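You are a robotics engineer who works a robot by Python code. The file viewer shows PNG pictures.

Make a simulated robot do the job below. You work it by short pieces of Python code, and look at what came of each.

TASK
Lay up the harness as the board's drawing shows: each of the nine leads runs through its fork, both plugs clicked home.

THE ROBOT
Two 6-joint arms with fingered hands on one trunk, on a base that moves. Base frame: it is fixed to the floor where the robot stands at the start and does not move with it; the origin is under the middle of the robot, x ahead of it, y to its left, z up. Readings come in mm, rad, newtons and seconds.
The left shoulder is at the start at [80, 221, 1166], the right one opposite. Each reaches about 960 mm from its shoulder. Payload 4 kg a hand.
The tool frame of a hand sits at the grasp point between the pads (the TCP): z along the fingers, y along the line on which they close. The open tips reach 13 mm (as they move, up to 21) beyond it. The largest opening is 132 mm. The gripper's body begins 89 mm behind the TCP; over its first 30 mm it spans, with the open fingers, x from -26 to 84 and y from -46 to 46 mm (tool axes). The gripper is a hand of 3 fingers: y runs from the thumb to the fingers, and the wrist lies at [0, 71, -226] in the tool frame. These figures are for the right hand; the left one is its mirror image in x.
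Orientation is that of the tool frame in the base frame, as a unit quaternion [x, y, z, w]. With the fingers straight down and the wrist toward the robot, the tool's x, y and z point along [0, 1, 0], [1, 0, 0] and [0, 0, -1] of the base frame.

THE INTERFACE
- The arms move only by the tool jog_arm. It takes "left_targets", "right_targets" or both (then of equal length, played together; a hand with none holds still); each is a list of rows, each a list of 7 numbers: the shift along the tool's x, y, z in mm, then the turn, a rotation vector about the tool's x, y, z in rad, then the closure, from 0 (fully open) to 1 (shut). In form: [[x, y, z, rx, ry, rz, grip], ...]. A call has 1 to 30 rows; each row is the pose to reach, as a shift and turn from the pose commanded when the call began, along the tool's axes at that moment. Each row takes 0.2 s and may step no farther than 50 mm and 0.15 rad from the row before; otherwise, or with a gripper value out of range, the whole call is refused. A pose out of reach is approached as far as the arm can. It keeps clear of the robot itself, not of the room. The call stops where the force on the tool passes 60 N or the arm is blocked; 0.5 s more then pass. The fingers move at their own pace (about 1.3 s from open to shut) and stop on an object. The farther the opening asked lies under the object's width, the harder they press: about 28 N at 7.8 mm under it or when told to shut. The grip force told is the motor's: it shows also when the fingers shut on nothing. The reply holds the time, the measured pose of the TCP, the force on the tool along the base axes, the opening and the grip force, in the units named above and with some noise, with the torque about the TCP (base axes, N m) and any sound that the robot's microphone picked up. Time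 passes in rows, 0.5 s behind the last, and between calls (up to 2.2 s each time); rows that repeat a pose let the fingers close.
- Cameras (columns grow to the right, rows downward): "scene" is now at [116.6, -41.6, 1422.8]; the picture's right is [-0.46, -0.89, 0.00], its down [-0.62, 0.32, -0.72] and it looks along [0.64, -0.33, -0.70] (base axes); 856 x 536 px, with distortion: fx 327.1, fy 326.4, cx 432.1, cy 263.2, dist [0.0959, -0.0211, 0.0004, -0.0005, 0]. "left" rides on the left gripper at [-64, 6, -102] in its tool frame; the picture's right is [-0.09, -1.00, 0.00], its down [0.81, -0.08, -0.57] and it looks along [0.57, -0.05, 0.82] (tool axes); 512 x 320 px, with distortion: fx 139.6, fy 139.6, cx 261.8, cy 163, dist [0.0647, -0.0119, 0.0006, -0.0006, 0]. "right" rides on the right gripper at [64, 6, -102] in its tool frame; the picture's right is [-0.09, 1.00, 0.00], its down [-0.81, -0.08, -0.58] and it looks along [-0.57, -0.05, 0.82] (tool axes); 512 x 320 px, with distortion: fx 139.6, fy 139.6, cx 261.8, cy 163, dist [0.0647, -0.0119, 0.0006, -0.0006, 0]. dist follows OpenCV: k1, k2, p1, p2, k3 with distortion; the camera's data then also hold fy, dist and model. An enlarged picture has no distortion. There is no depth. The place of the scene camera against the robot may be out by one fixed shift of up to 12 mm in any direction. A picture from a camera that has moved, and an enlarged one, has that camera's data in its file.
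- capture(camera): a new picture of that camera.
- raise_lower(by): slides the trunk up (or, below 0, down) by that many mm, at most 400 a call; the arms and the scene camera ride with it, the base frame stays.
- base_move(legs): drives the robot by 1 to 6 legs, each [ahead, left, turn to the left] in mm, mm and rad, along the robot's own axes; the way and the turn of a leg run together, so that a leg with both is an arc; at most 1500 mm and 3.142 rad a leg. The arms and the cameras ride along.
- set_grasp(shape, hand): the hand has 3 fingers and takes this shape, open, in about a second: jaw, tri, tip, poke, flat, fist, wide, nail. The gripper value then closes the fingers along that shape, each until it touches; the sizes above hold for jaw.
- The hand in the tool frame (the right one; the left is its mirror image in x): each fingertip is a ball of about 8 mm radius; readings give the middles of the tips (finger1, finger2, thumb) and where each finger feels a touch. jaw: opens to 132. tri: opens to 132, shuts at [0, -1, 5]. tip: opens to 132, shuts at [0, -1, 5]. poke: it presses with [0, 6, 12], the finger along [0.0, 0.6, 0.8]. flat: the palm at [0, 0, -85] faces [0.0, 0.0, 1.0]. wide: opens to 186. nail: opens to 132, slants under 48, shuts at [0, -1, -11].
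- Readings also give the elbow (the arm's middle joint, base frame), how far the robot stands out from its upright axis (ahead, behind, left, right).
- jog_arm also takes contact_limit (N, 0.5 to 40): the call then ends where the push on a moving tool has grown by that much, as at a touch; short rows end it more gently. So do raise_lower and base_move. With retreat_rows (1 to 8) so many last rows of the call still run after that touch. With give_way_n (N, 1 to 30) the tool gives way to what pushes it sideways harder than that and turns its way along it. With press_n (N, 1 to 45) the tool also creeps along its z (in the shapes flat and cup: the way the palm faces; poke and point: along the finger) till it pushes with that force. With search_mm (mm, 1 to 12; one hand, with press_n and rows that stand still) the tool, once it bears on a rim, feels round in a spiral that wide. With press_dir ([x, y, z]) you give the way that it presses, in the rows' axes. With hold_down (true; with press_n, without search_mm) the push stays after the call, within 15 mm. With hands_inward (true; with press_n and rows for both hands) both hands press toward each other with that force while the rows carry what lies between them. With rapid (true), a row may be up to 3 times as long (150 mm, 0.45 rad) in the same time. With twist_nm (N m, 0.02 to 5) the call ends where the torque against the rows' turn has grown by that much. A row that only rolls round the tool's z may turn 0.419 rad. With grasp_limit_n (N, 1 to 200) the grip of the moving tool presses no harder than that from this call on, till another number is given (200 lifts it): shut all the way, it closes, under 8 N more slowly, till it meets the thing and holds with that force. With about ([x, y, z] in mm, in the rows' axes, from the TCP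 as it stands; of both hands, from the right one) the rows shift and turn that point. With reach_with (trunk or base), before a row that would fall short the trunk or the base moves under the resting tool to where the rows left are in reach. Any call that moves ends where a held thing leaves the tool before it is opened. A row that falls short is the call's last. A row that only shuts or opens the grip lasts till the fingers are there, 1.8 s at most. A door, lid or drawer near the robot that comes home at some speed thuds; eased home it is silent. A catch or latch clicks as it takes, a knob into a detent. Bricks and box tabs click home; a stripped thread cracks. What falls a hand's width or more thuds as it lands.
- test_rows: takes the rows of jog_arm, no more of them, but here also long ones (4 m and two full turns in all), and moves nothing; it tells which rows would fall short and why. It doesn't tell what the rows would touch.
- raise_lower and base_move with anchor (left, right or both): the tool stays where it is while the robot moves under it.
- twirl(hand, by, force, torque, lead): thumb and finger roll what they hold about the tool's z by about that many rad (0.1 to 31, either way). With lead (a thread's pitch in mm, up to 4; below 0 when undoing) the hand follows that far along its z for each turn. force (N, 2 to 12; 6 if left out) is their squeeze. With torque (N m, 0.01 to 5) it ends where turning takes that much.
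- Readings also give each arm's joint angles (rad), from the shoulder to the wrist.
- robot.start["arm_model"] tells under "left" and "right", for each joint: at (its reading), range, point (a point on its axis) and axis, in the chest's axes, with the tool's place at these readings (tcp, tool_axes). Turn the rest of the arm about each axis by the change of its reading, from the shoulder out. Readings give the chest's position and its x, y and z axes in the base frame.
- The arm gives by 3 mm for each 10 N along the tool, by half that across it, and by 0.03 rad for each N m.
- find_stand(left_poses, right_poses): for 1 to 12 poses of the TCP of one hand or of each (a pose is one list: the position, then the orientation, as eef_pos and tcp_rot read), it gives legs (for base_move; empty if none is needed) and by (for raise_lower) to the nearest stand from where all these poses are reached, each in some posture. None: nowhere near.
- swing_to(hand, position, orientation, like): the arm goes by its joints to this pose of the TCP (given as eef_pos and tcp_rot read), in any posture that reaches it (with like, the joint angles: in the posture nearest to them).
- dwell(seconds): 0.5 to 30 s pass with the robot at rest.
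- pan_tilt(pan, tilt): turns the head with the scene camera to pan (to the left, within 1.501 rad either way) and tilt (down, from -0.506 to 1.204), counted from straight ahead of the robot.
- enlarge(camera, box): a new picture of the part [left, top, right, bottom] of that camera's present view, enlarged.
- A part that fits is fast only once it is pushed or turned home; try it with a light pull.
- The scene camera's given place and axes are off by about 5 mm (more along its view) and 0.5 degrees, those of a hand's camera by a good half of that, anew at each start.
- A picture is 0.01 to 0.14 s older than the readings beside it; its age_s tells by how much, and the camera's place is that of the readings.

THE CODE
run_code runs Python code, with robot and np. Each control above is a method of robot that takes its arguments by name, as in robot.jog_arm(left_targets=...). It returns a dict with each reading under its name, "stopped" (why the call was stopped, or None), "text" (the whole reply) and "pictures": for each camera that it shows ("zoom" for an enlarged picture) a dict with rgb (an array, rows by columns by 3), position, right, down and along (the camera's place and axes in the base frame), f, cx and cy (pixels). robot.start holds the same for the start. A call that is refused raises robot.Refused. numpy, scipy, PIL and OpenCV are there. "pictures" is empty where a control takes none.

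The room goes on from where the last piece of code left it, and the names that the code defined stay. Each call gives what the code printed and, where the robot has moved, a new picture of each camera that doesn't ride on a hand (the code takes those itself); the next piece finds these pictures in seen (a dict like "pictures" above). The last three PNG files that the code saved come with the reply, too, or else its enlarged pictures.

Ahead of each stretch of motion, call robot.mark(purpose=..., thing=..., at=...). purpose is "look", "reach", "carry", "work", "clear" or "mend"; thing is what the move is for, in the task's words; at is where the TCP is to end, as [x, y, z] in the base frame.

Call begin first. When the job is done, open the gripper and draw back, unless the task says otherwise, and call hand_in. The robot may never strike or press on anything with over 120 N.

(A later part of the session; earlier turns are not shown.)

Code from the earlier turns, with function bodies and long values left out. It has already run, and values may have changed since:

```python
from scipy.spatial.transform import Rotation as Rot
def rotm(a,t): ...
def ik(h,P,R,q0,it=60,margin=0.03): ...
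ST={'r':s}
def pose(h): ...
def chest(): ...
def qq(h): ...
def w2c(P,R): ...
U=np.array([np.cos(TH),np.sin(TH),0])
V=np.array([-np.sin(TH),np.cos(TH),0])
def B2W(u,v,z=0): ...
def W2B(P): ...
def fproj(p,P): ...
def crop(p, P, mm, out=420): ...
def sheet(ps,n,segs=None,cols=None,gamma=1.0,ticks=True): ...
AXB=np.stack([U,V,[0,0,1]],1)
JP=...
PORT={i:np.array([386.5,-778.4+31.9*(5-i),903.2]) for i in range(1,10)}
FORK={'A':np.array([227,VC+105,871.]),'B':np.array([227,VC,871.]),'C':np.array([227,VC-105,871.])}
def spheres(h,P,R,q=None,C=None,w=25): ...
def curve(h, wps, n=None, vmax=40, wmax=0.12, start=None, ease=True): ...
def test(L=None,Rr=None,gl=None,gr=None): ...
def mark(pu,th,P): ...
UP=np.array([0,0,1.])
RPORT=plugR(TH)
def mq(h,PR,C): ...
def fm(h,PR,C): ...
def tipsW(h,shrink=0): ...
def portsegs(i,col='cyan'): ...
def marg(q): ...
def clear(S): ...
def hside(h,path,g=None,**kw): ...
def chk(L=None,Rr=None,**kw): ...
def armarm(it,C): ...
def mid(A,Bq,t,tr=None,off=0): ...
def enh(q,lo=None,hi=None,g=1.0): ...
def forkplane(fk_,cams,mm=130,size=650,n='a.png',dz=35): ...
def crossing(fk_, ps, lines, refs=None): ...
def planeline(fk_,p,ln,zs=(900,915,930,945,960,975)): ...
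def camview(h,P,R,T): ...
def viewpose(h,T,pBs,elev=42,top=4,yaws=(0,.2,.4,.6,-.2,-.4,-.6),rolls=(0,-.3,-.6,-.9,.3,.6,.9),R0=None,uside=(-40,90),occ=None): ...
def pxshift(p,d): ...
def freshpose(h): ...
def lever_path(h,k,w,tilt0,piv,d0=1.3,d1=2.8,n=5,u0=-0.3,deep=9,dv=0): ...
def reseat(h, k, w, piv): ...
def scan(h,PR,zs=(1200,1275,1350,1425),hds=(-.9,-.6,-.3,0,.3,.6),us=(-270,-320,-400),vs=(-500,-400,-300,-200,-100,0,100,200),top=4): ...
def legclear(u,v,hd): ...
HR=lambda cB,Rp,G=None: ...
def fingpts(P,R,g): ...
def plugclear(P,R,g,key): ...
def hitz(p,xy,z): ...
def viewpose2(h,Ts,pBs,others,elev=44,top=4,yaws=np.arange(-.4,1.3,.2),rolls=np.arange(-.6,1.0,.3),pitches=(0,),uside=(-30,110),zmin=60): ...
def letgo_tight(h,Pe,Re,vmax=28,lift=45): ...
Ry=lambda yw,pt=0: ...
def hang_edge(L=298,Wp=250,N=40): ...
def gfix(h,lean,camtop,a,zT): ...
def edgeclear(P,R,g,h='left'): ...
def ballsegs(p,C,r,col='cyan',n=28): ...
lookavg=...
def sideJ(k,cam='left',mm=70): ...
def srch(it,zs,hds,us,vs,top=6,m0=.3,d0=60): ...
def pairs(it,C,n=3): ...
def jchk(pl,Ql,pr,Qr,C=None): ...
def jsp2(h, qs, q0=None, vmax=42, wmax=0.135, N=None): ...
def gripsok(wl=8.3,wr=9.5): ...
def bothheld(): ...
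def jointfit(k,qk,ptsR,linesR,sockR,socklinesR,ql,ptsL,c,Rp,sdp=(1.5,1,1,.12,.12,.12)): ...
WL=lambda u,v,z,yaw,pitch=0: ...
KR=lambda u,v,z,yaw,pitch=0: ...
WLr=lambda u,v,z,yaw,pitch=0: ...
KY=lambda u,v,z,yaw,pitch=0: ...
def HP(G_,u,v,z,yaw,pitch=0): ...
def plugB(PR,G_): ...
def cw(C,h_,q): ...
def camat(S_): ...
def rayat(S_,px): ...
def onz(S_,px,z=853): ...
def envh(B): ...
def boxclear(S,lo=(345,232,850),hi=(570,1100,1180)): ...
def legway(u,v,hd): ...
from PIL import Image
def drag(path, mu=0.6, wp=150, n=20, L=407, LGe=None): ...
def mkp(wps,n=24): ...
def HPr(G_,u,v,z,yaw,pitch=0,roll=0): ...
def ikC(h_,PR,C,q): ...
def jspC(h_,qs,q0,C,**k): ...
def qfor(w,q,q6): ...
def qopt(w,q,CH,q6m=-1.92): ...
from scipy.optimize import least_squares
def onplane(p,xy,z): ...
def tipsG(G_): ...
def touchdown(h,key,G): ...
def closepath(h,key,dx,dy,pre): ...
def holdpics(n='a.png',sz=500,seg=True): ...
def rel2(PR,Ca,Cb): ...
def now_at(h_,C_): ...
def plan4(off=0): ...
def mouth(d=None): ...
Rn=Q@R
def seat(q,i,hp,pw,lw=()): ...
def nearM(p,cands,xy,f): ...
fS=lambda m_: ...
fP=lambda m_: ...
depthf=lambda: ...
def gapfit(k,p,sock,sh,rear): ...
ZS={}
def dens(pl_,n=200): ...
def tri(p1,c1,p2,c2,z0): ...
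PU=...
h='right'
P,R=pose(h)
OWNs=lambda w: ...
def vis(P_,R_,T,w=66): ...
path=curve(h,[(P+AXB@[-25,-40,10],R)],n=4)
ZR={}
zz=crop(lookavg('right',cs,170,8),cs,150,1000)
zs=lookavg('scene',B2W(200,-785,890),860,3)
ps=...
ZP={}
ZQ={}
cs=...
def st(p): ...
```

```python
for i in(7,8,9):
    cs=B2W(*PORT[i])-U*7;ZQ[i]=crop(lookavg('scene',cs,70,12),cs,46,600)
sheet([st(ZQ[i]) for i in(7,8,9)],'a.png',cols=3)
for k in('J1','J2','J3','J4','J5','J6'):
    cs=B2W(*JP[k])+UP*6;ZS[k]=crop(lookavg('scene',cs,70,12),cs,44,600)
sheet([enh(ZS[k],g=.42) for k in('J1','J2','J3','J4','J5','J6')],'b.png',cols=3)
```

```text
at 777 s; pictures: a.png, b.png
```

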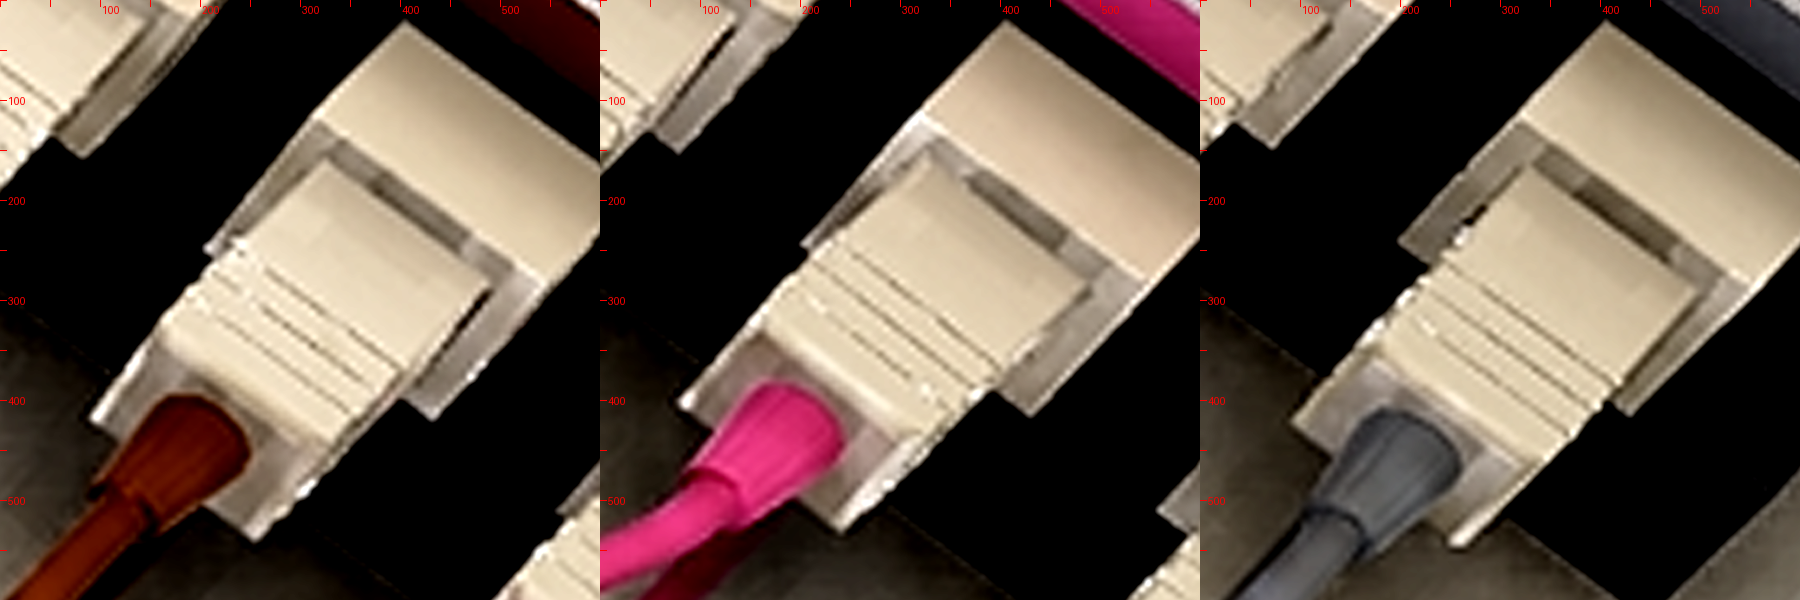

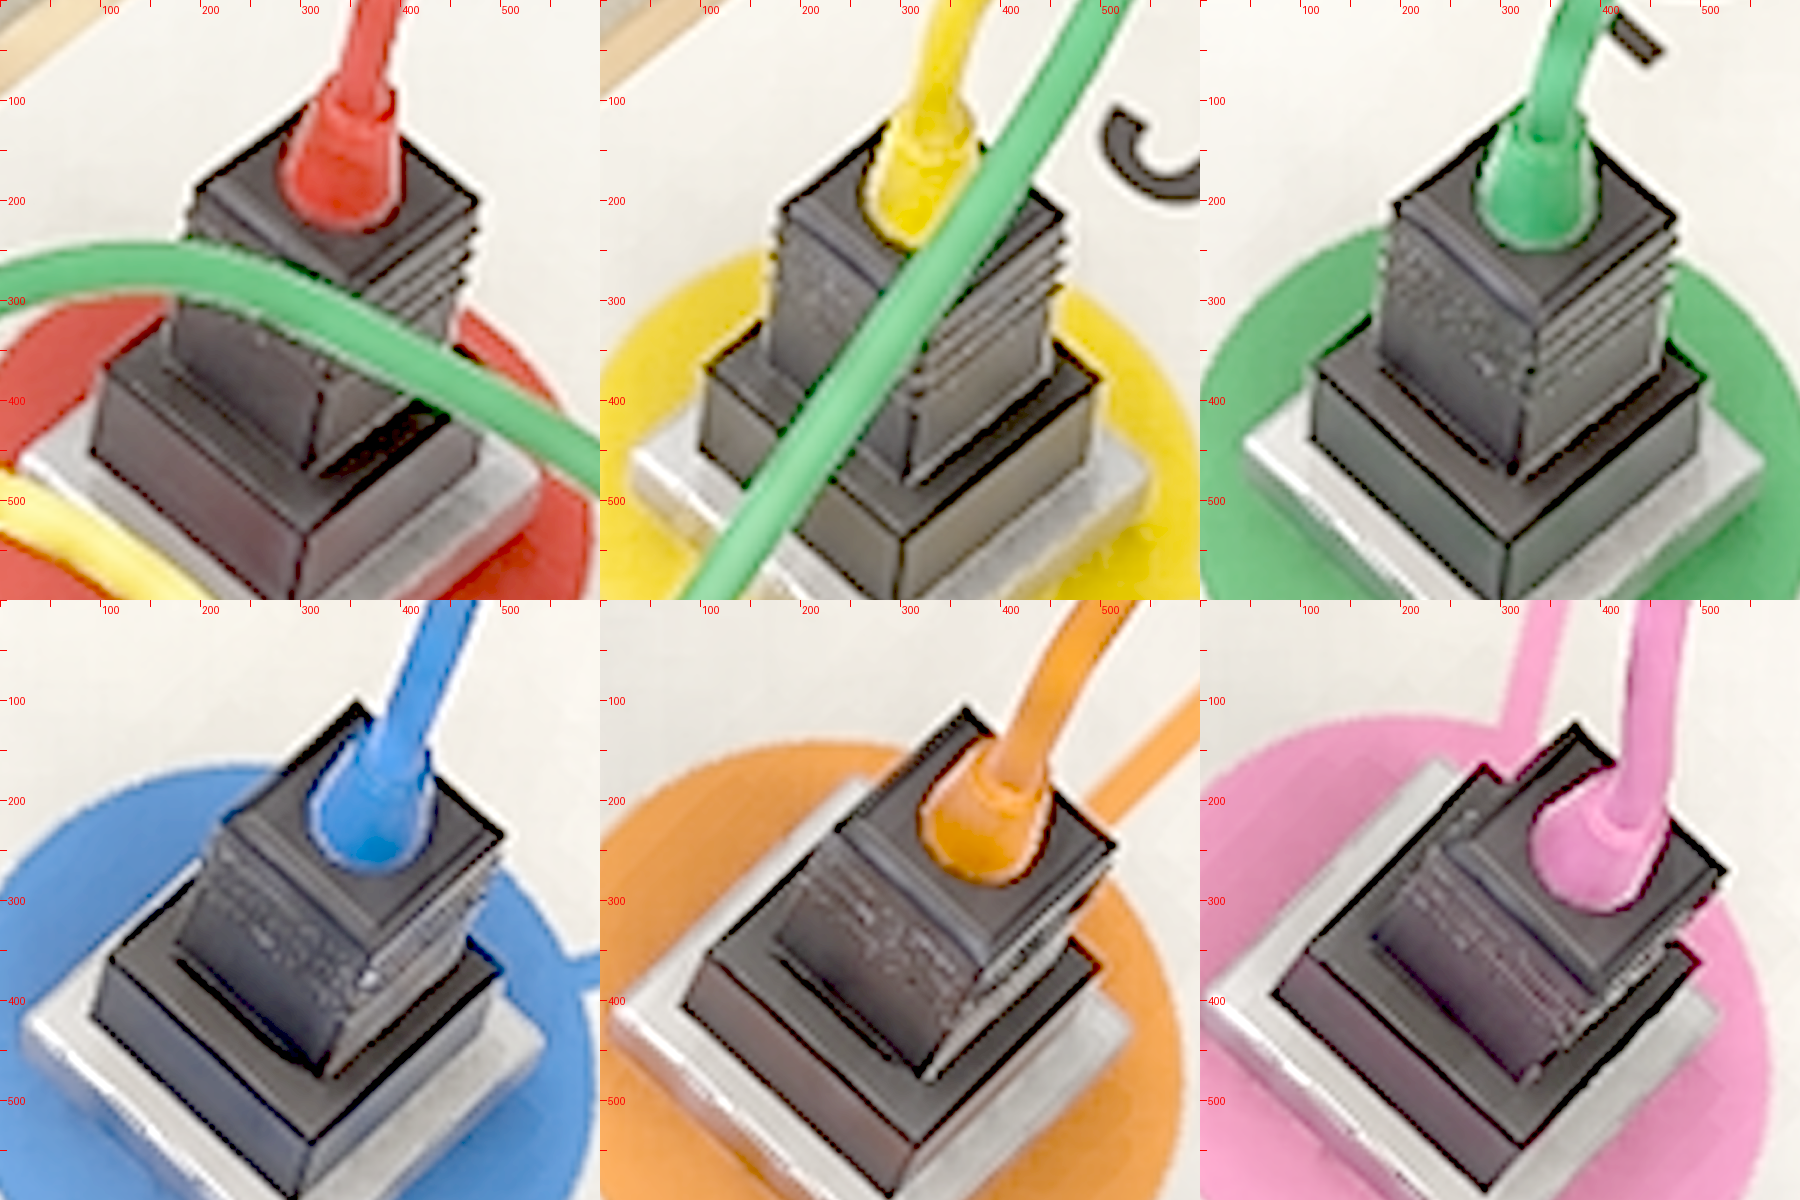

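```python
h='right';C=chest();Rq=Rot.from_rotvec(V*-.05).as_matrix()@Rn;TT=np.array([(0.0,-11.3,3.6),(-12,9.8,4.4),(12,10.3,4.4)]);mT=(TT[0]+TT[1])/2;RGp=AXB@np.array([.7,-.3,-.4])
def ppose(i,x=-24,z=2.3,y=.7): return B2W(*PORT[i])-RGp+U*(x-12.3)+UP*z+V*y-Rq@mT,Rq
print((RPORT.T@((ppose(5,-16.6)[0]+TT@Rq.T)-(B2W(*PORT[5])-RGp-U*12.3)).T).T.round(1))
for i in(9,8,7,4,3,2):
    q=mq(h,ppose(i,-16),C);S_=spheres(h,*ppose(i,-16),q,C,14);print(i,fm(h,ppose(i,-16),C),clear(S_).round()[8:].min(),round(armarm([('left',pose('left')),(h,ppose(i,-16))],C)),round(min(np.linalg.norm(dens(PU,80)-W2B(c_),axis=1).min()-r_ for c_,r_ in S_)))
q0=ik(h,*w2c(*pose(h)),qq(h),margin=0)[0];T8=ppose(8,-30,42);q8=mq(h,T8,C);qv=mq(h,(B2W(325,-905,1020),mid(pose(h),T8,.8)[1]),C);qu=mq(h,(B2W(235,-1085,1060),mid(pose(h),T8,.3)[1]),C);print(q0.round(2),qu.round(2),qv.round(2),q8.round(2))
pr,Qr=jsp2(h,[qu,qv,q8],vmax=34);print(len(pr),[W2B(p[0]).round().astype(int).tolist() for p in pr]);jchk([pose('left')],[qq('left')],pr,Qr)
g=list(np.minimum(.93,np.linspace(.1,1.9,len(pr))))
print([round(min(np.linalg.norm(dens(PU,80)-W2B(c_),axis=1).min()-r_ for c_,r_ in spheres(h,*p,q_,C,12+68*(1-g_)))) for p,q_,g_ in zip(pr,Qr,g)],min(marg(q_) for q_ in Qr));print(test(None,pr))
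```

```text
[[-16.1  12.8   1.4]
 [-17.1 -11.4   3.2]
 [ -5.2   0.8  20.1]]
9 0.44 [0.5, 0.0, 1.3, 0.4, -0.7, 0.9] 117.0 192 59
8 0.47 [0.4, 0.1, 1.2, 0.4, -0.6, 1.0] 117.0 180 76
7 0.44 [0.3, 0.1, 1.2, 0.3, -0.6, 1.1] 117.0 168 90
4 0.34 [0.1, 0.3, 1.0, 0.1, -0.5, 1.4] 117.0 138 159
3 0.30 [0.1, 0.4, 0.8, -0.0, -0.5, 1.5] 117.0 134 186
2 0.24 [0.0, 0.5, 0.7, -0.1, -0.4, 1.6] 117.0 135 214
[ 1.51 -0.01  0.    1.65  1.16 -1.62  2.25] [ 1.2  -0.03  0.    1.92  0.99 -1.57  1.98] [ 0.5  -0.02  0.    1.76  0.44 -1.06  1.41] [ 0.38  0.01  0.    1.45  0.29 -0.74  1.08]
19 [[182, -1137, 1015], [190, -1132, 1024], [201, -1123, 1037], [213, -1113, 1049], [224, -1100, 1058], [235, -1084, 1060], [245, -1063, 1053], [257, -1041, 1045], [268, -1018, 1038], [280, -996, 1032], [290, -974, 1027], [300, -953, 1024], [309, -933, 1022], [318, -915, 1020], [328, -900, 1019], [335, -886, 1008], [340, -875, 986], [342, -870, 965], [343, -870, 952]]
arm-arm 181@18 left clear 1016@0 right clear 61@18
[104, 105, 109, 113, 115, 107, 93, 82, 78, 81, 89, 101, 115, 130, 141, 144, 133, 120, 107] 0.3579924205050016
test: every row is in reach
True
at 777 s; pictures: scene
```

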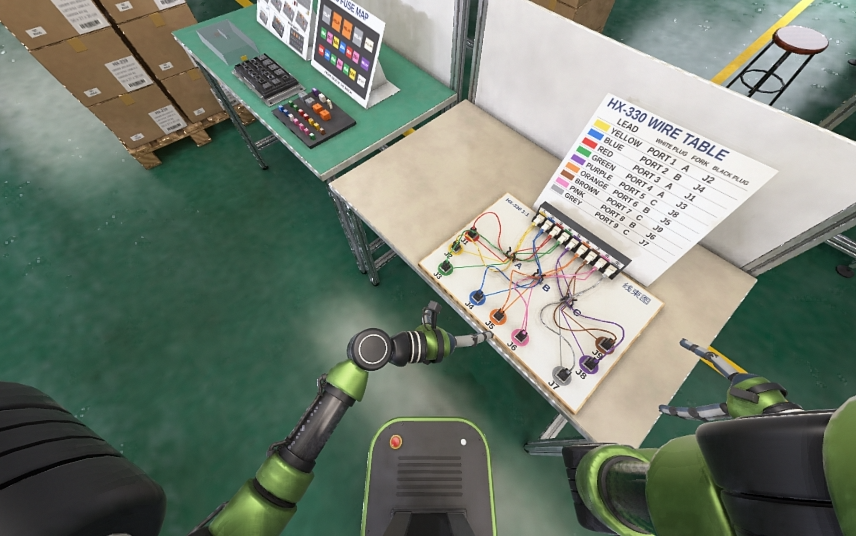

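```python
T8=ppose(8,-42,40);q8=mq(h,T8,C);qv=mq(h,(B2W(312,-908,1015),mid(pose(h),T8,.8)[1]),C);pr,Qr=jsp2(h,[qu,qv,q8],vmax=34);jchk([pose('left')],[qq('left')],pr,Qr)
g=list(np.minimum(.9,np.linspace(.1,1.9,len(pr))))
if test(None,pr):
    mark('mend','white plugs that stand proud',T8[0]);r=hside(h,pr,g);print(freshpose(h))
    ZP={}
    for i in(9,8,7,6,5,4):
        cs=B2W(*PORT[i])-U*7;ZP[i]=crop(lookavg('right',cs,80,5),cs,46,600)
    sheet([ZP[i] for i in ZP],'a.png',cols=3,gamma=1.3)
```

```text
arm-arm 179@18 left clear 1016@0 right clear 59@18
test: every row is in reach
t 781.7 stopped  ['stops so far: 1']
  right [ 330.4 -869.7  947.9] F(uvz) [ 0.7 -0.4 -0.4] w 12.9 g 0.0 miss [-0.3 -0.1 -2. ] 0.005
[-0.1 -0.7  0.7]
at 782 s; pictures: scene, a.png
```

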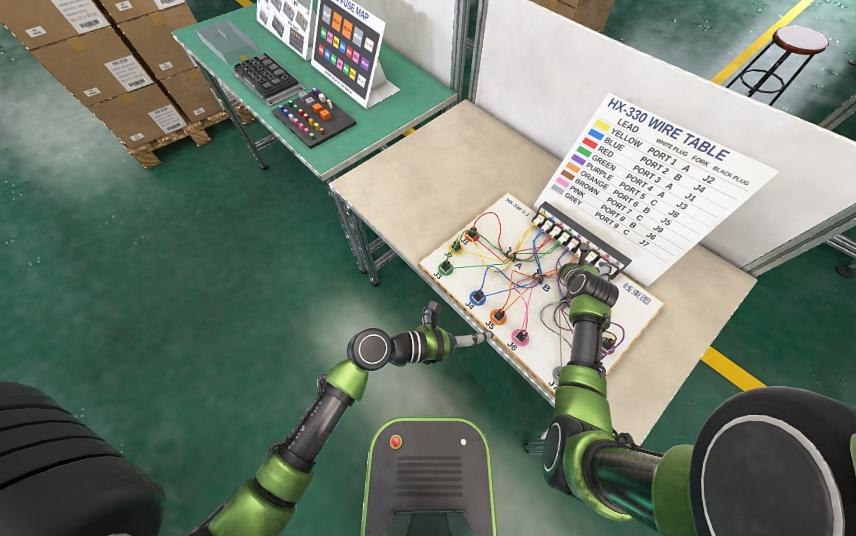

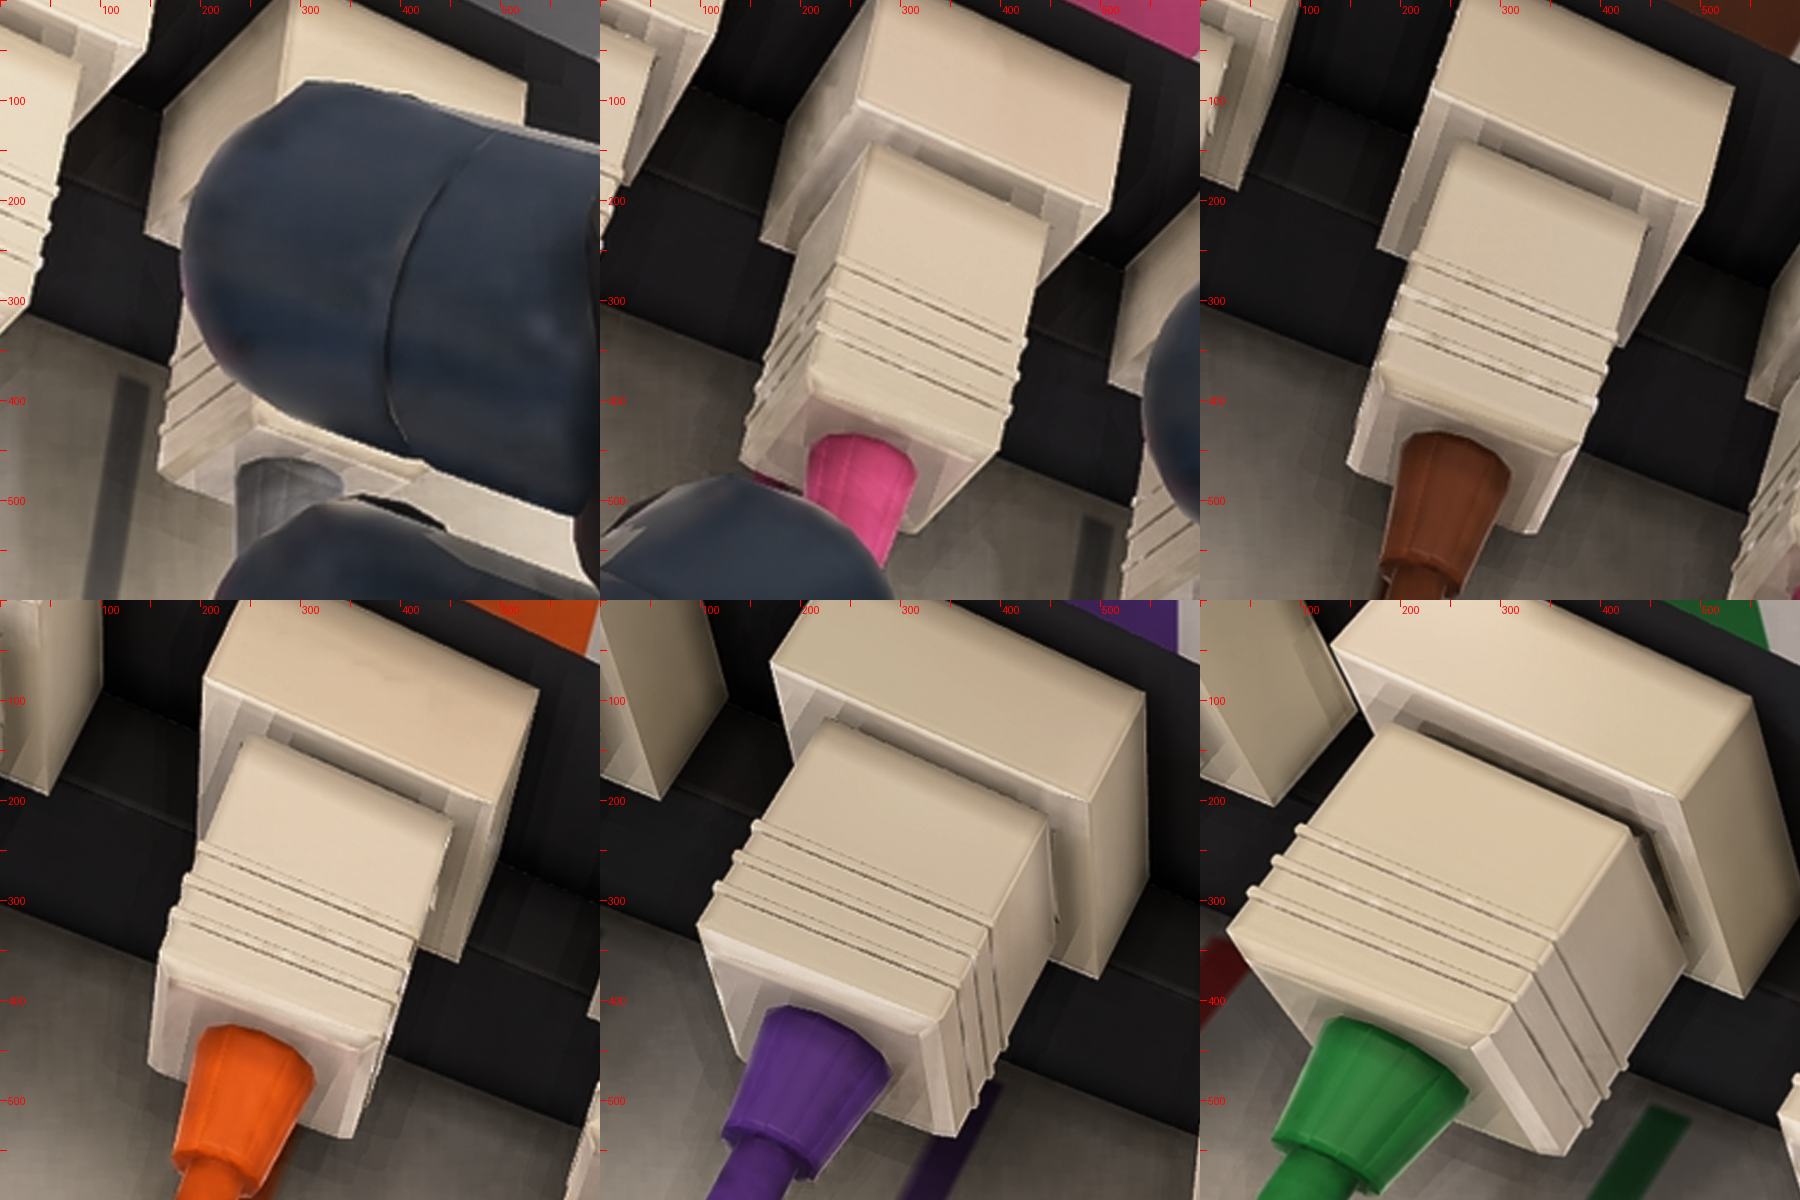

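```python
def pgap(i,p,hous,sh,rear):
    c0=B2W(*PORT[i]);kk=p['f']/((c0-p['position'])@p['along'])
    def res(x):
        o=[];Q=Rot.from_rotvec(x[3:6]).as_matrix();piv=np.array([5-x[2],x[6],x[7]]);dc=p['right']*x[0]+p['down']*x[1]
        for s,xy in hous: o+=list(fproj(p,c0+dc+AXB@np.array([0,s[0]*10.4,s[1]*10.4]))[0]-xy)
        for L_,x_ in((sh,-5),(rear,-25.9)):
            for s,xy in L_: o+=list(fproj(p,c0+dc+AXB@(piv+Q@np.array([x_,s[0]*7.25,s[1]*7.25])))[0]-xy)
        return np.r_[np.array(o)/kk/.2,x[3:6]/.1,x[6:8]/.2]
    so=least_squares(res,np.array([0,0,1,0,0,0,0,0.]));x=so.x;dc=AXB.T@(p['right']*x[0]+p['down']*x[1]);print('port',i,'gap %.1f +- %.1f'%(x[2],np.sqrt(np.linalg.inv(so.jac.T@so.jac)[2,2])),'tilt',x[3:6].round(3).tolist(),'rms %.2f'%(np.sqrt(np.mean(so.fun[:-5]**2))*.2),'port seen off by',dc.round(1))
TL,TR,BL,BRt=(1,1),(-1,1),(1,-1),(-1,-1)
pgap(8,ZP[8],[(TL,(258,100)),(TR,(507,207)),(BL,(160,240))],[(TL,(272,145)),(TR,(450,222))],[(TL,(207,378)),(TR,(398,451)),(BL,(139,460)),(BRt,(315,532))])
pgap(7,ZP[7],[(TL,(235,91)),(TR,(502,204)),(BL,(177,247)),(BRt,(421,347))],[(TL,(256,141)),(TR,(447,220))],[(TL,(178,368)),(TR,(381,443)),(BL,(146,466)),(BRt,(335,533))])
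pgap(6,ZP[6],[(TL,(204,77)),(TR,(492,203)),(BRt,(459,362))],[(TL,(245,135)),(TR,(452,222))],[(TL,(163,349)),(TR,(385,436)),(BL,(148,463)),(BRt,(353,537))])
pgap(5,ZP[5],[(TL,(171,61)),(TR,(489,200)),(BRt,(499,378))],[(TL,(224,120)),(TR,(448,218))],[(TL,(96,325)),(TR,(338,424)),(BRt,(357,535))])
pgap(4,ZP[4],[(TL,(131,46)),(TR,(480,197)),(BRt,(543,398))],[(TL,(188,122)),(TR,(430,228))],[(TL,(27,331)),(TR,(293,436)),(BRt,(365,556))])
for i in(3,2,1):
    cs=B2W(*PORT[i])-U*7;ZP[i]=crop(lookavg('right',cs,80,6),cs,50,600)
sheet([ZP[i] for i in(3,2,1)],'a.png',cols=3,gamma=1.3)
```

```text
port 8 gap 0.9 +- 0.3 tilt [-0.015, 0.005, -0.043] rms 0.17 port seen off by [ 0.2 -0.9  0.5]
port 7 gap 0.9 +- 0.3 tilt [-0.033, 0.008, -0.013] rms 0.13 port seen off by [ 0.2 -0.9  0.5]
port 6 gap 1.1 +- 0.3 tilt [0.05, 0.054, 0.047] rms 0.19 port seen off by [ 0.2 -0.7  0.4]
port 5 gap 0.7 +- 0.3 tilt [0.016, 0.016, 0.013] rms 0.21 port seen off by [ 0.3 -0.8  0.5]
port 4 gap 1.6 +- 0.3 tilt [0.012, -0.044, 0.011] rms 0.18 port seen off by [ 0.2 -0.7  0.4]
at 782 s; pictures: a.png
```

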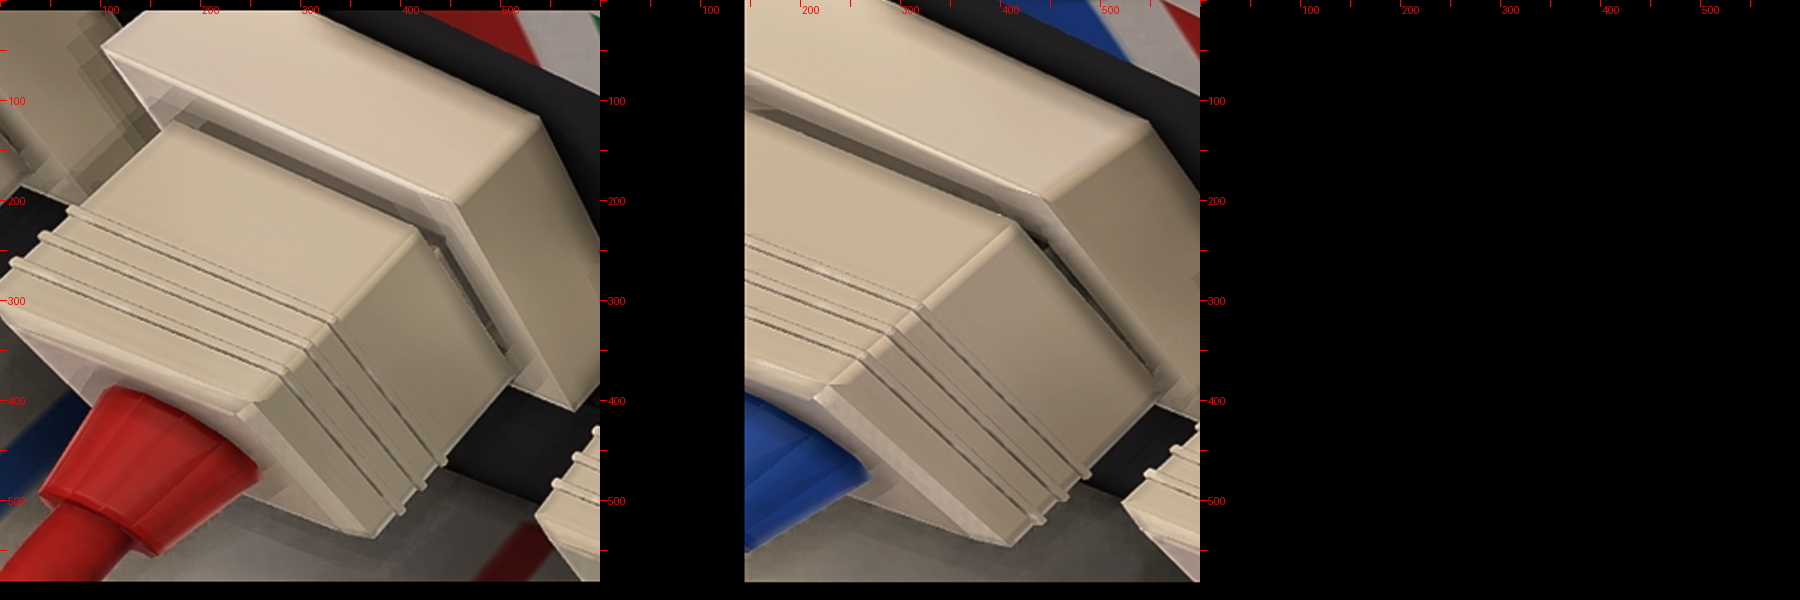

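```python
pgap(3,ZP[3],[(TL,(102,48)),(TR,(456,204)),(BRt,(575,410))],[(TL,(174,121)),(TR,(417,229)),(BRt,(516,376))],[(TR,(257,401)),(BRt,(377,536))])
pgap(2,ZP[2],[(TR,(445,198))],[(TR,(412,220)),(BRt,(560,392))],[(TR,(228,385)),(BRt,(413,546))])
pgap(9,ZP[9],[(BL,(146,232))],[],[(BL,(157,470)),(TL,(252,405))])
for i,hs,sh in((1,[(TL,(302,106)),(TR,(515,267)),(BRt,(438,429))],[(TL,(318,152)),(TR,(472,272))]),(2,[(TL,(302,107)),(TR,(520,267)),(BRt,(438,425))],[(TL,(312,168)),(TR,(475,277))]),(3,[(TL,(303,108)),(TR,(524,270)),(BRt,(437,424))],[(TL,(315,163)),(TR,(471,283))]),(4,[(TL,(306,110)),(TR,(530,272)),(BRt,(436,423))],[(TL,(313,163)),(TR,(472,283))]),(7,[(TL,(313,115)),(TR,(545,284)),(BRt,(433,419))],[(TL,(328,160)),(TR,(488,287))]),(9,[(TL,(321,117)),(TR,(552,285)),(BRt,(430,415))],[(TL,(332,165)),(TR,(497,290))])):
    rr={1:((90,413),(241,532)),2:((96,436),(255,547)),3:((85,424),(237,546)),4:((80,428),(233,546)),7:((90,418),(253,541)),9:((90,421),(257,549))}[i];pgap(i,ZQ[i],hs,sh,[(BL,rr[0]),(BRt,rr[1])])
```

```text
port 3 gap 1.1 +- 0.2 tilt [-0.012, -0.032, 0.012] rms 0.22 port seen off by [ 0.1 -0.7  0.4]
port 2 gap 1.4 +- 0.3 tilt [-0.036, -0.019, 0.063] rms 0.11 port seen off by [ 0.1 -0.9  0.4]
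port 9 gap 0.7 +- 0.5 tilt [-0.002, -0.038, -0.001] rms 0.01 port seen off by [ 0.3 -1.   0.6]
port 1 gap 0.5 +- 0.7 tilt [0.031, 0.02, 0.001] rms 0.13 port seen off by [-0.1 -1.5 -0.7]
port 2 gap 1.6 +- 0.8 tilt [0.018, 0.026, 0.059] rms 0.12 port seen off by [-0.  -1.5 -0.6]
port 3 gap 1.1 +- 0.9 tilt [0.036, -0.03, 0.008] rms 0.13 port seen off by [-0.  -1.6 -0.6]
port 4 gap 1.4 +- 0.9 tilt [0.005, -0.028, -0.008] rms 0.19 port seen off by [ 0.1 -1.7 -0.7]
port 7 gap 0.5 +- 1.1 tilt [0.008, -0.013, -0.0] rms 0.15 port seen off by [ 0.2 -2.1 -0.8]
port 9 gap 0.8 +- 1.1 tilt [0.016, -0.021, 0.016] rms 0.22 port seen off by [ 0.4 -2.1 -0.7]
at 782 s; pictures: none, as the robot has not moved
```

```python
RGp=AXB@np.array([0,.6,-.4])
path=curve(h,[ppose(5,-34,33),ppose(4,-27,20),ppose(4,-23,2.3)],vmax=22);ok=chk(None,path)&test(None,path);print([W2B(p[0]).round().astype(int).tolist() for p in path])
if ok:
    mark('mend','green white plug: press flush',ppose(4,-15)[0]);r=hside(h,path,list(np.linspace(.9,.935,len(path))));print(freshpose(h))
    c4=B2W(*PORT[4])-RGp-U*12.6;print([(RPORT.T@(t-c4)).round(1).tolist() for t,_ in tipsW(h)])
    cs=B2W(*PORT[4])-U*16;zz=crop(lookavg(h,cs,110,4),cs,80,900);zz['position']=zz['position']+RGp;sheet([zz],'a.png',portsegs(4),gamma=1.2)
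```

```text
right 7 rows; joint margin 0.35@6 jump 0.10 clear tips 21@6 fingers 32 body 42 cam 117 arm 152 q_end [ 0.14  0.27  0.    1.    0.05 -0.5   1.43]
arm-arm 137@6
test: every row is in reach
[[332, -850, 948], [334, -826, 948], [336, -800, 946], [340, -775, 943], [344, -750, 937], [348, -743, 926], [351, -743, 913]]
t 783.6 stopped  ['stops so far: 1']
  right [ 351.2 -743.   912.5] F(uvz) [ 0.8  0.2 -0.5] w 8.4 g 0.1 miss [0.3 0.5 0. ] 0.005
[-1.2  0.2  0.6]
[[-11.9, -0.2, 21.2], [-24.0, -12.7, 4.9], [-23.6, 15.3, 1.2]]
at 784 s; pictures: scene, a.png
```

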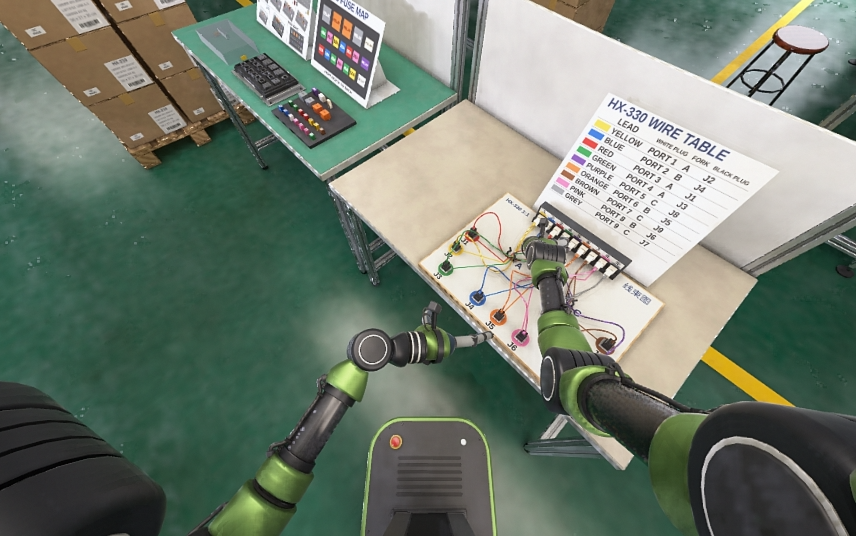

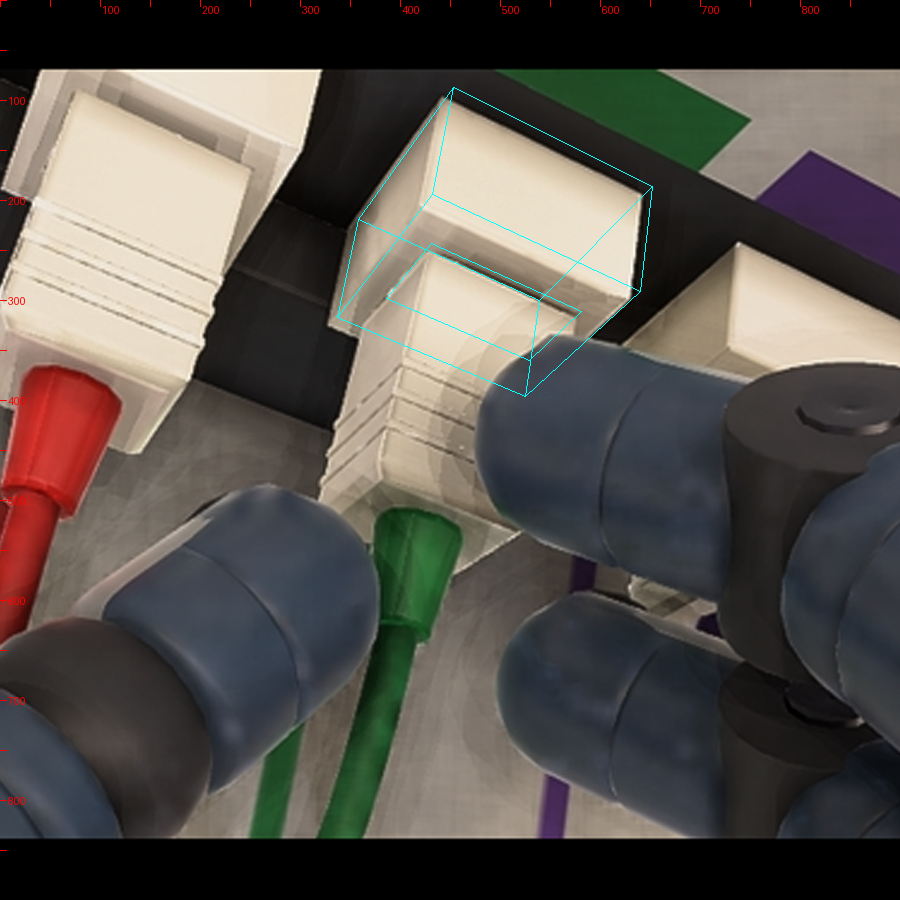

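```python
def thumbpress(i,dz=-1.3,dv=.6):
    P,R=pose(h);d=UP*dz+V*dv
    r=hside(h,[(P+d*.6,R)]+[(P+d,R)]*9,.962,press_n=19,press_dir=(R.T@U).tolist());print(freshpose(h),ST['r']['right_fingertips'])
    cs=B2W(*PORT[i])-U*14;zz=crop(lookavg(h,cs,110,4),cs,80,900);sheet([zz],'a.png',None,gamma=1.2);return r
r=thumbpress(4)
```

```text
t 785.7 stopped  ['right_mean force: [-15.12, 3.32, 2.52]', 'right_touch: [-, [-6.5, 7.3, 8.6], [0.1, -5.0, 7.0]]', 'stops so far: 1']
  right [ 361.7 -741.1  911.6] F(uvz) [-18.8   0.9   2.5] w 6.2 g 4.2 miss [11.6  1.  -0.2] 0.008
[ 1.1 -0.7  0.5] [[12.2, 6.9, 3.9], [-11.8, 9.4, 3.3], [-0.5, -10.2, 3.3]]
at 786 s; pictures: scene, a.png
```

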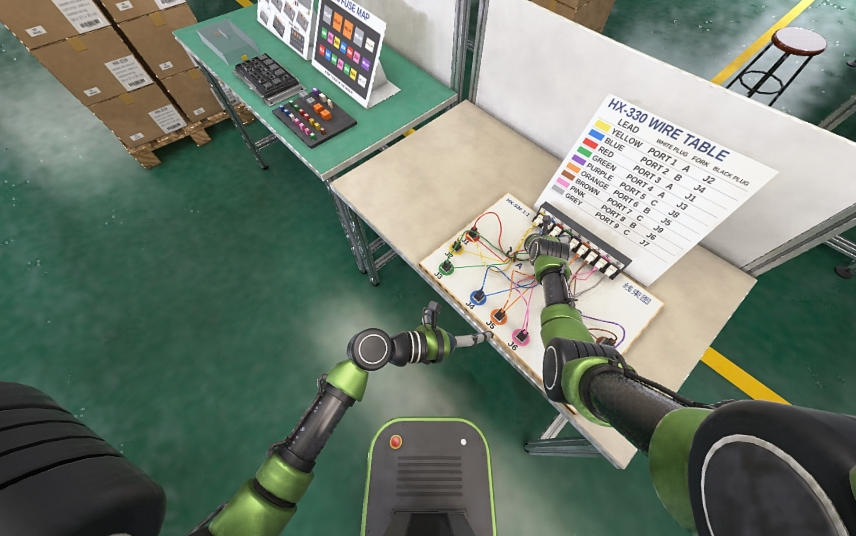

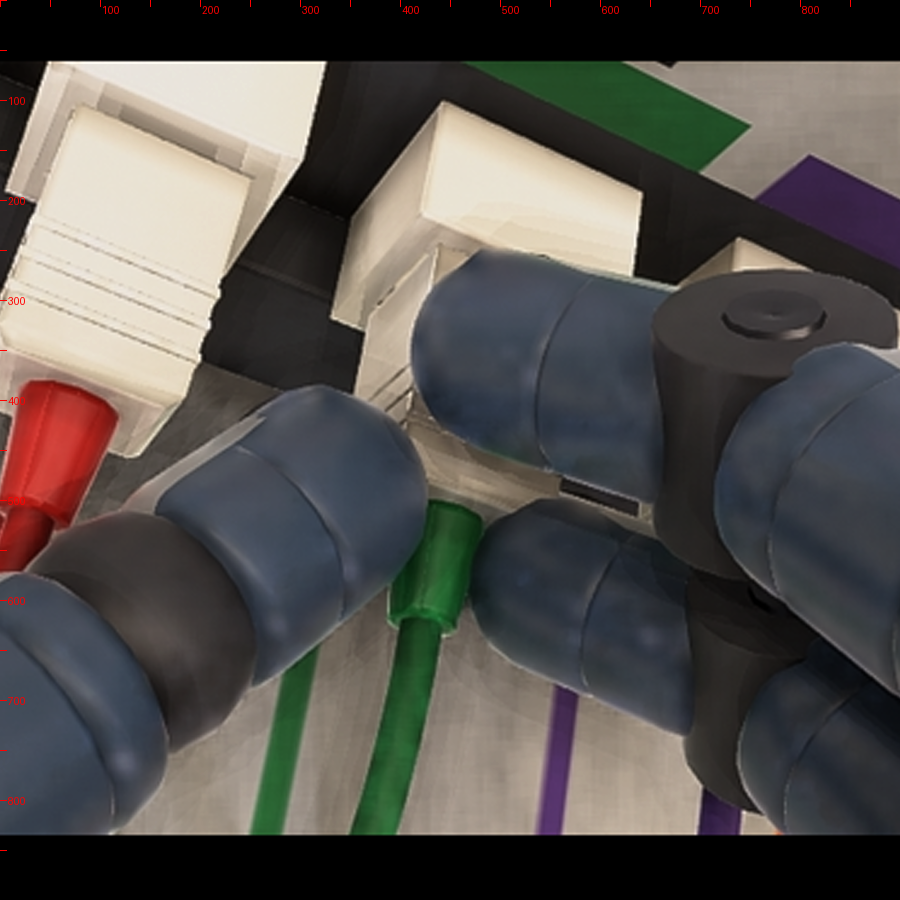

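```python
P,R=pose(h);o=-U*8.5;sh_=lambda PR:(PR[0]+o,PR[1]);S=(P-U*15+UP*2,R)
T2=ppose(2,-23,1.0,y=.7+.6+1.2)
path=[(P-U*5,R),(P-U*10.5,R),S]+curve(h,[sh_(ppose(4,-27,20)),sh_(ppose(3,-28,27)),sh_(ppose(2,-26,20,y=2.5)),sh_(T2)],vmax=20,start=S);ok=chk(None,path)&test(None,path);print([W2B(p[0]).round().astype(int).tolist() for p in path])
if ok:
    mark('mend','blue white plug: press flush',ppose(2,-15)[0]);r=hside(h,path,[.95,.935]+[.935]*(len(path)-2));print(freshpose(h))
    c2=B2W(*PORT[2])-RGp-U*12.4;print([(RPORT.T@(t-c2)).round(1).tolist() for t,_ in tipsW(h)])
    cs=B2W(*PORT[2])-U*16;zz=crop(lookavg(h,cs,110,4),cs,80,900);zz['position']=zz['position']+RGp;sheet([zz],'a.png',portsegs(2),gamma=1.2)
```

```text
right 10 rows; joint margin 0.27@9 jump 0.10 clear tips 20@9 fingers 31 body 20 cam 116 arm 154 q_end [ 0.03  0.43  0.    0.75 -0.12 -0.42  1.66]
arm-arm 122@7
test: every row is in reach
[[358, -742, 912], [352, -742, 912], [348, -742, 914], [341, -743, 925], [338, -741, 932], [338, -721, 937], [338, -699, 936], [339, -680, 932], [341, -678, 924], [342, -678, 911]]
t 788.2 stopped  ['stops so far: 1']
  right [ 352.  -678.1  910.3] F(uvz) [-1.  -0.6  0.8] w 8.6 g 0.1 miss [ 9.5 -0.2 -0.9] 0.007
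[-1.3 -0.9  1.6]
[[-10.6, -0.2, 20.3], [-22.1, -11.8, 3.9], [-22.1, 16.6, -0.4]]
at 788 s; pictures: scene, a.png
```

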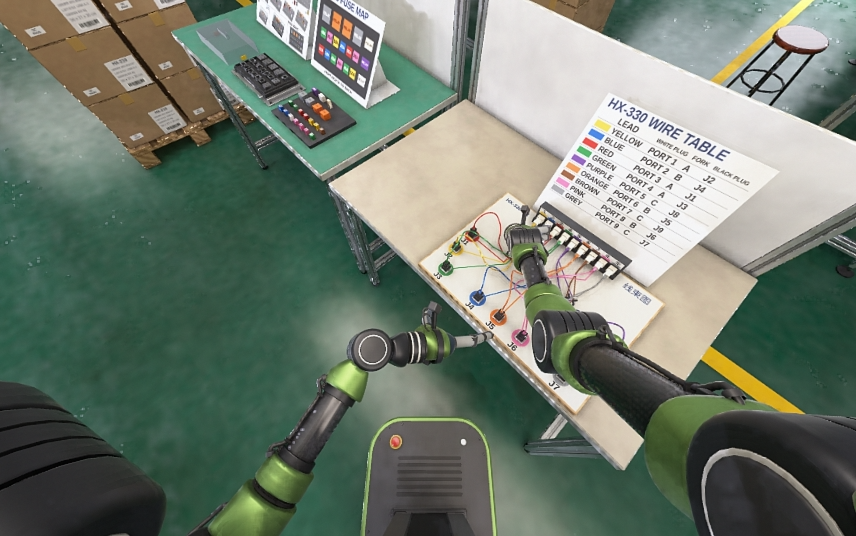

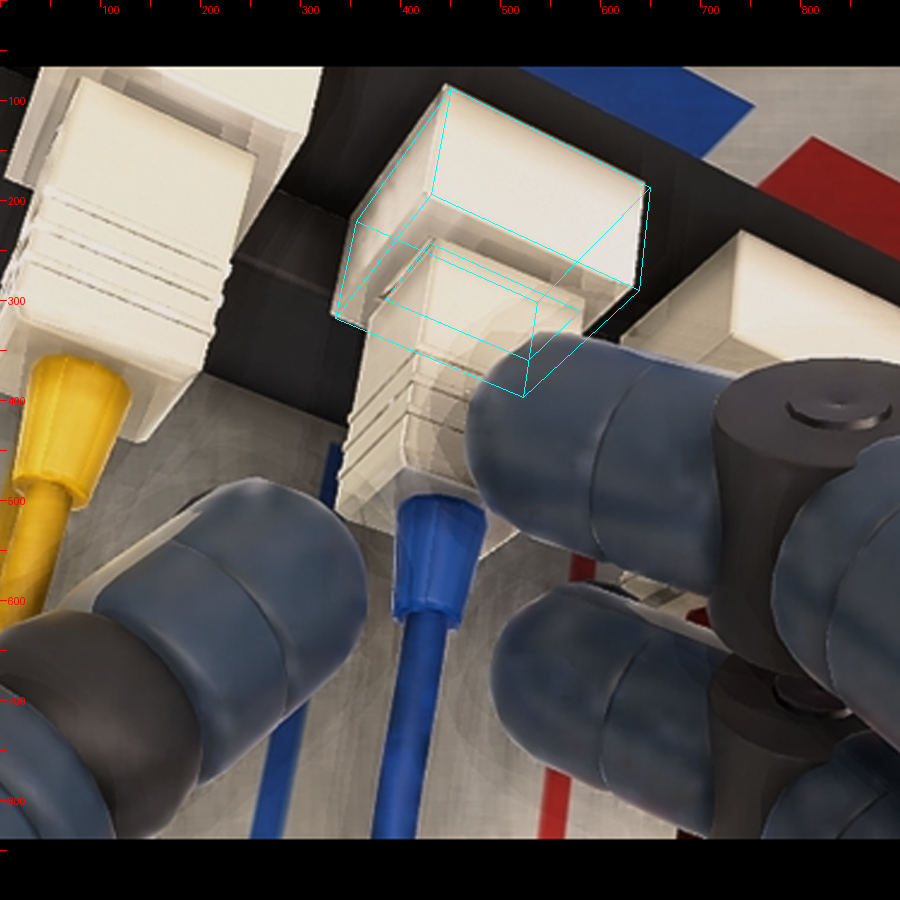

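```python
r=thumbpress(2,dz=-.4,dv=-2.3)
```

```text
t 790.4 stopped  ['right_mean force: [-15.4, 4.66, 2.21]', 'right_touch: [[6.7, 5.0, 13.6], [-6.9, 7.2, 9.8], [-2.8, -5.8, 9.3]]', 'stops so far: 1']
  right [ 360.2 -678.7  908.5] F(uvz) [-18.9   3.5   3.6] w 6.7 g 5.2 miss [ 9.5  2.5 -3. ] 0.011
[-0.   1.   1.1] [[12.4, 8.1, 3.8], [-11.8, 9.3, 4.6], [-0.1, -8.9, 1.0]]
at 790 s; pictures: scene, a.png
```

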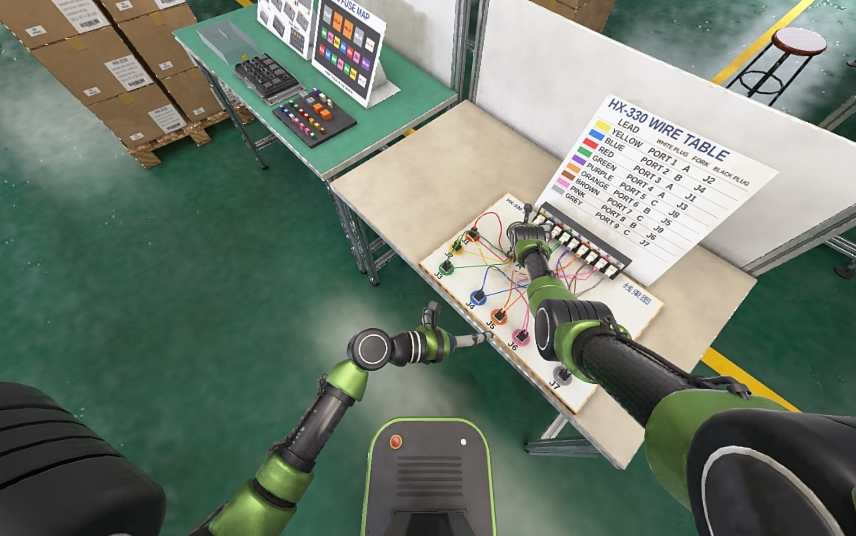

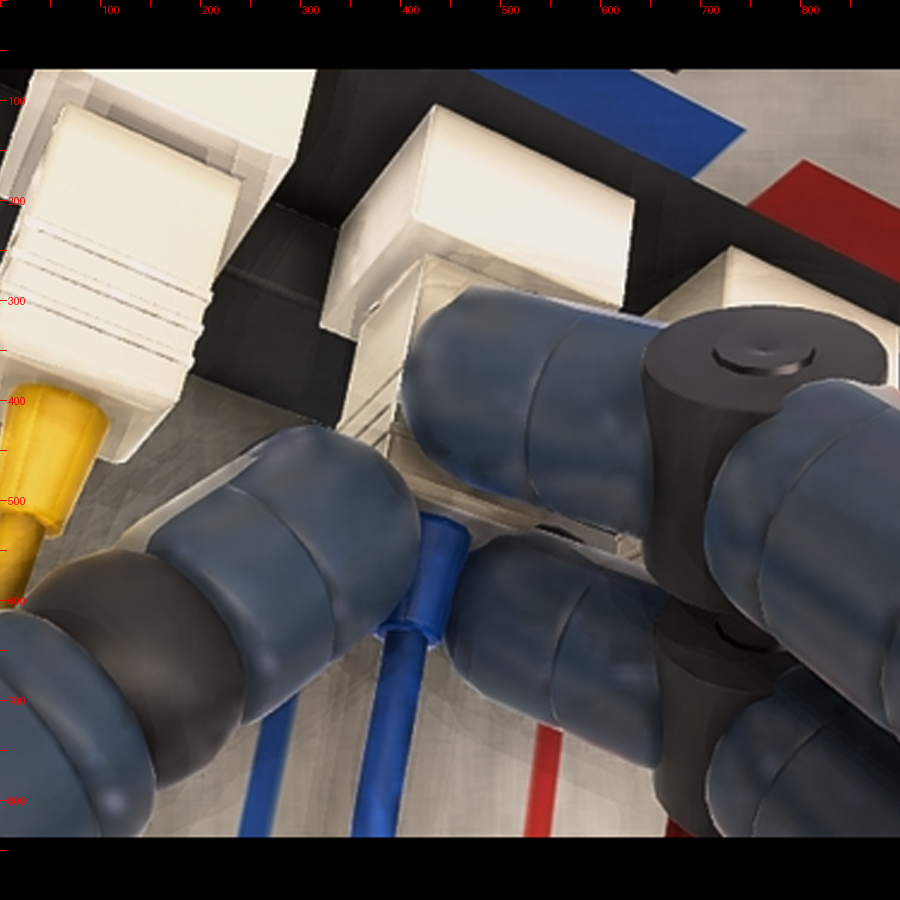

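```python
P,R=pose(h);S=(P-U*16+UP*2+V*.5,R);Pe=B2W(262,-935,1085);Re=rotm([0,0,1],.65)@R
print(fm(h,(Pe,Re),C))
path=[(P-U*5,R),(P-U*10.5,R),S]+curve(h,[(P-U*28+UP*34,R),mid((P,R),(Pe,Re),.4,.3,UP*45-U*8),(Pe,Re)],vmax=32,start=S)
g=[.95,.935,.935,.93,.9]+list(np.linspace(.85,0,len(path)-5));ok=chk(None,path)&test(None,path);print([W2B(p[0]).round().astype(int).tolist() for p in path])
if ok:
    mark('clear','harness',Pe);r=hside(h,path,g);print(freshpose(h))
    for i in range(1,10):
        cs=B2W(*PORT[i])-U*7;ZQ[i]=crop(lookavg('scene',cs,70,10),cs,46,600)
    sheet([st(ZQ[i]) for i in range(1,7)],'a.png',cols=3)
    ps=[crop(lookavg(cm,B2W(FORK[f_][0],FORK[f_][1],893),140,4),B2W(FORK[f_][0],FORK[f_][1],893),95,520) for cm in('scene','left') for f_ in'ABC'];sheet(ps,'b.png',None,cols=3,gamma=.85)
    zs=lookavg('scene',B2W(190,-790,890),900,3);Image.fromarray(zs['rgb']).resize((1498,938),Image.LANCZOS).save('c.png')
```

```text
0.24 [0.8, -0.2, 2.0, 0.7, -1.7, 0.3]
right 15 rows; joint margin 0.23@0 jump 0.18 clear tips 18@0 fingers 29 body 21 cam 114 arm 181 q_end [ 0.84 -0.15  0.    2.    0.75 -1.66  0.26]
arm-arm 120@4
test: every row is in reach
[[355, -678, 910], [350, -678, 910], [344, -677, 912], [339, -677, 926], [332, -678, 943], [326, -686, 962], [322, -709, 983], [319, -741, 1003], [314, -775, 1022], [307, -804, 1037], [298, -834, 1051], [288, -863, 1063], [279, -890, 1073], [270, -915, 1080], [262, -935, 1085]]
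t 794.0 stopped  ['stops so far: 1']
  right [ 265.5 -937.8 1084.8] F(uvz) [ 0.2 -0.3 -1. ] w 130.1 g 0.0 miss [ 3.5 -2.8 -0.2] 0.018
[ 1.  -1.2  0.3]
at 794 s; pictures: scene, a.png, b.png, c.png
```

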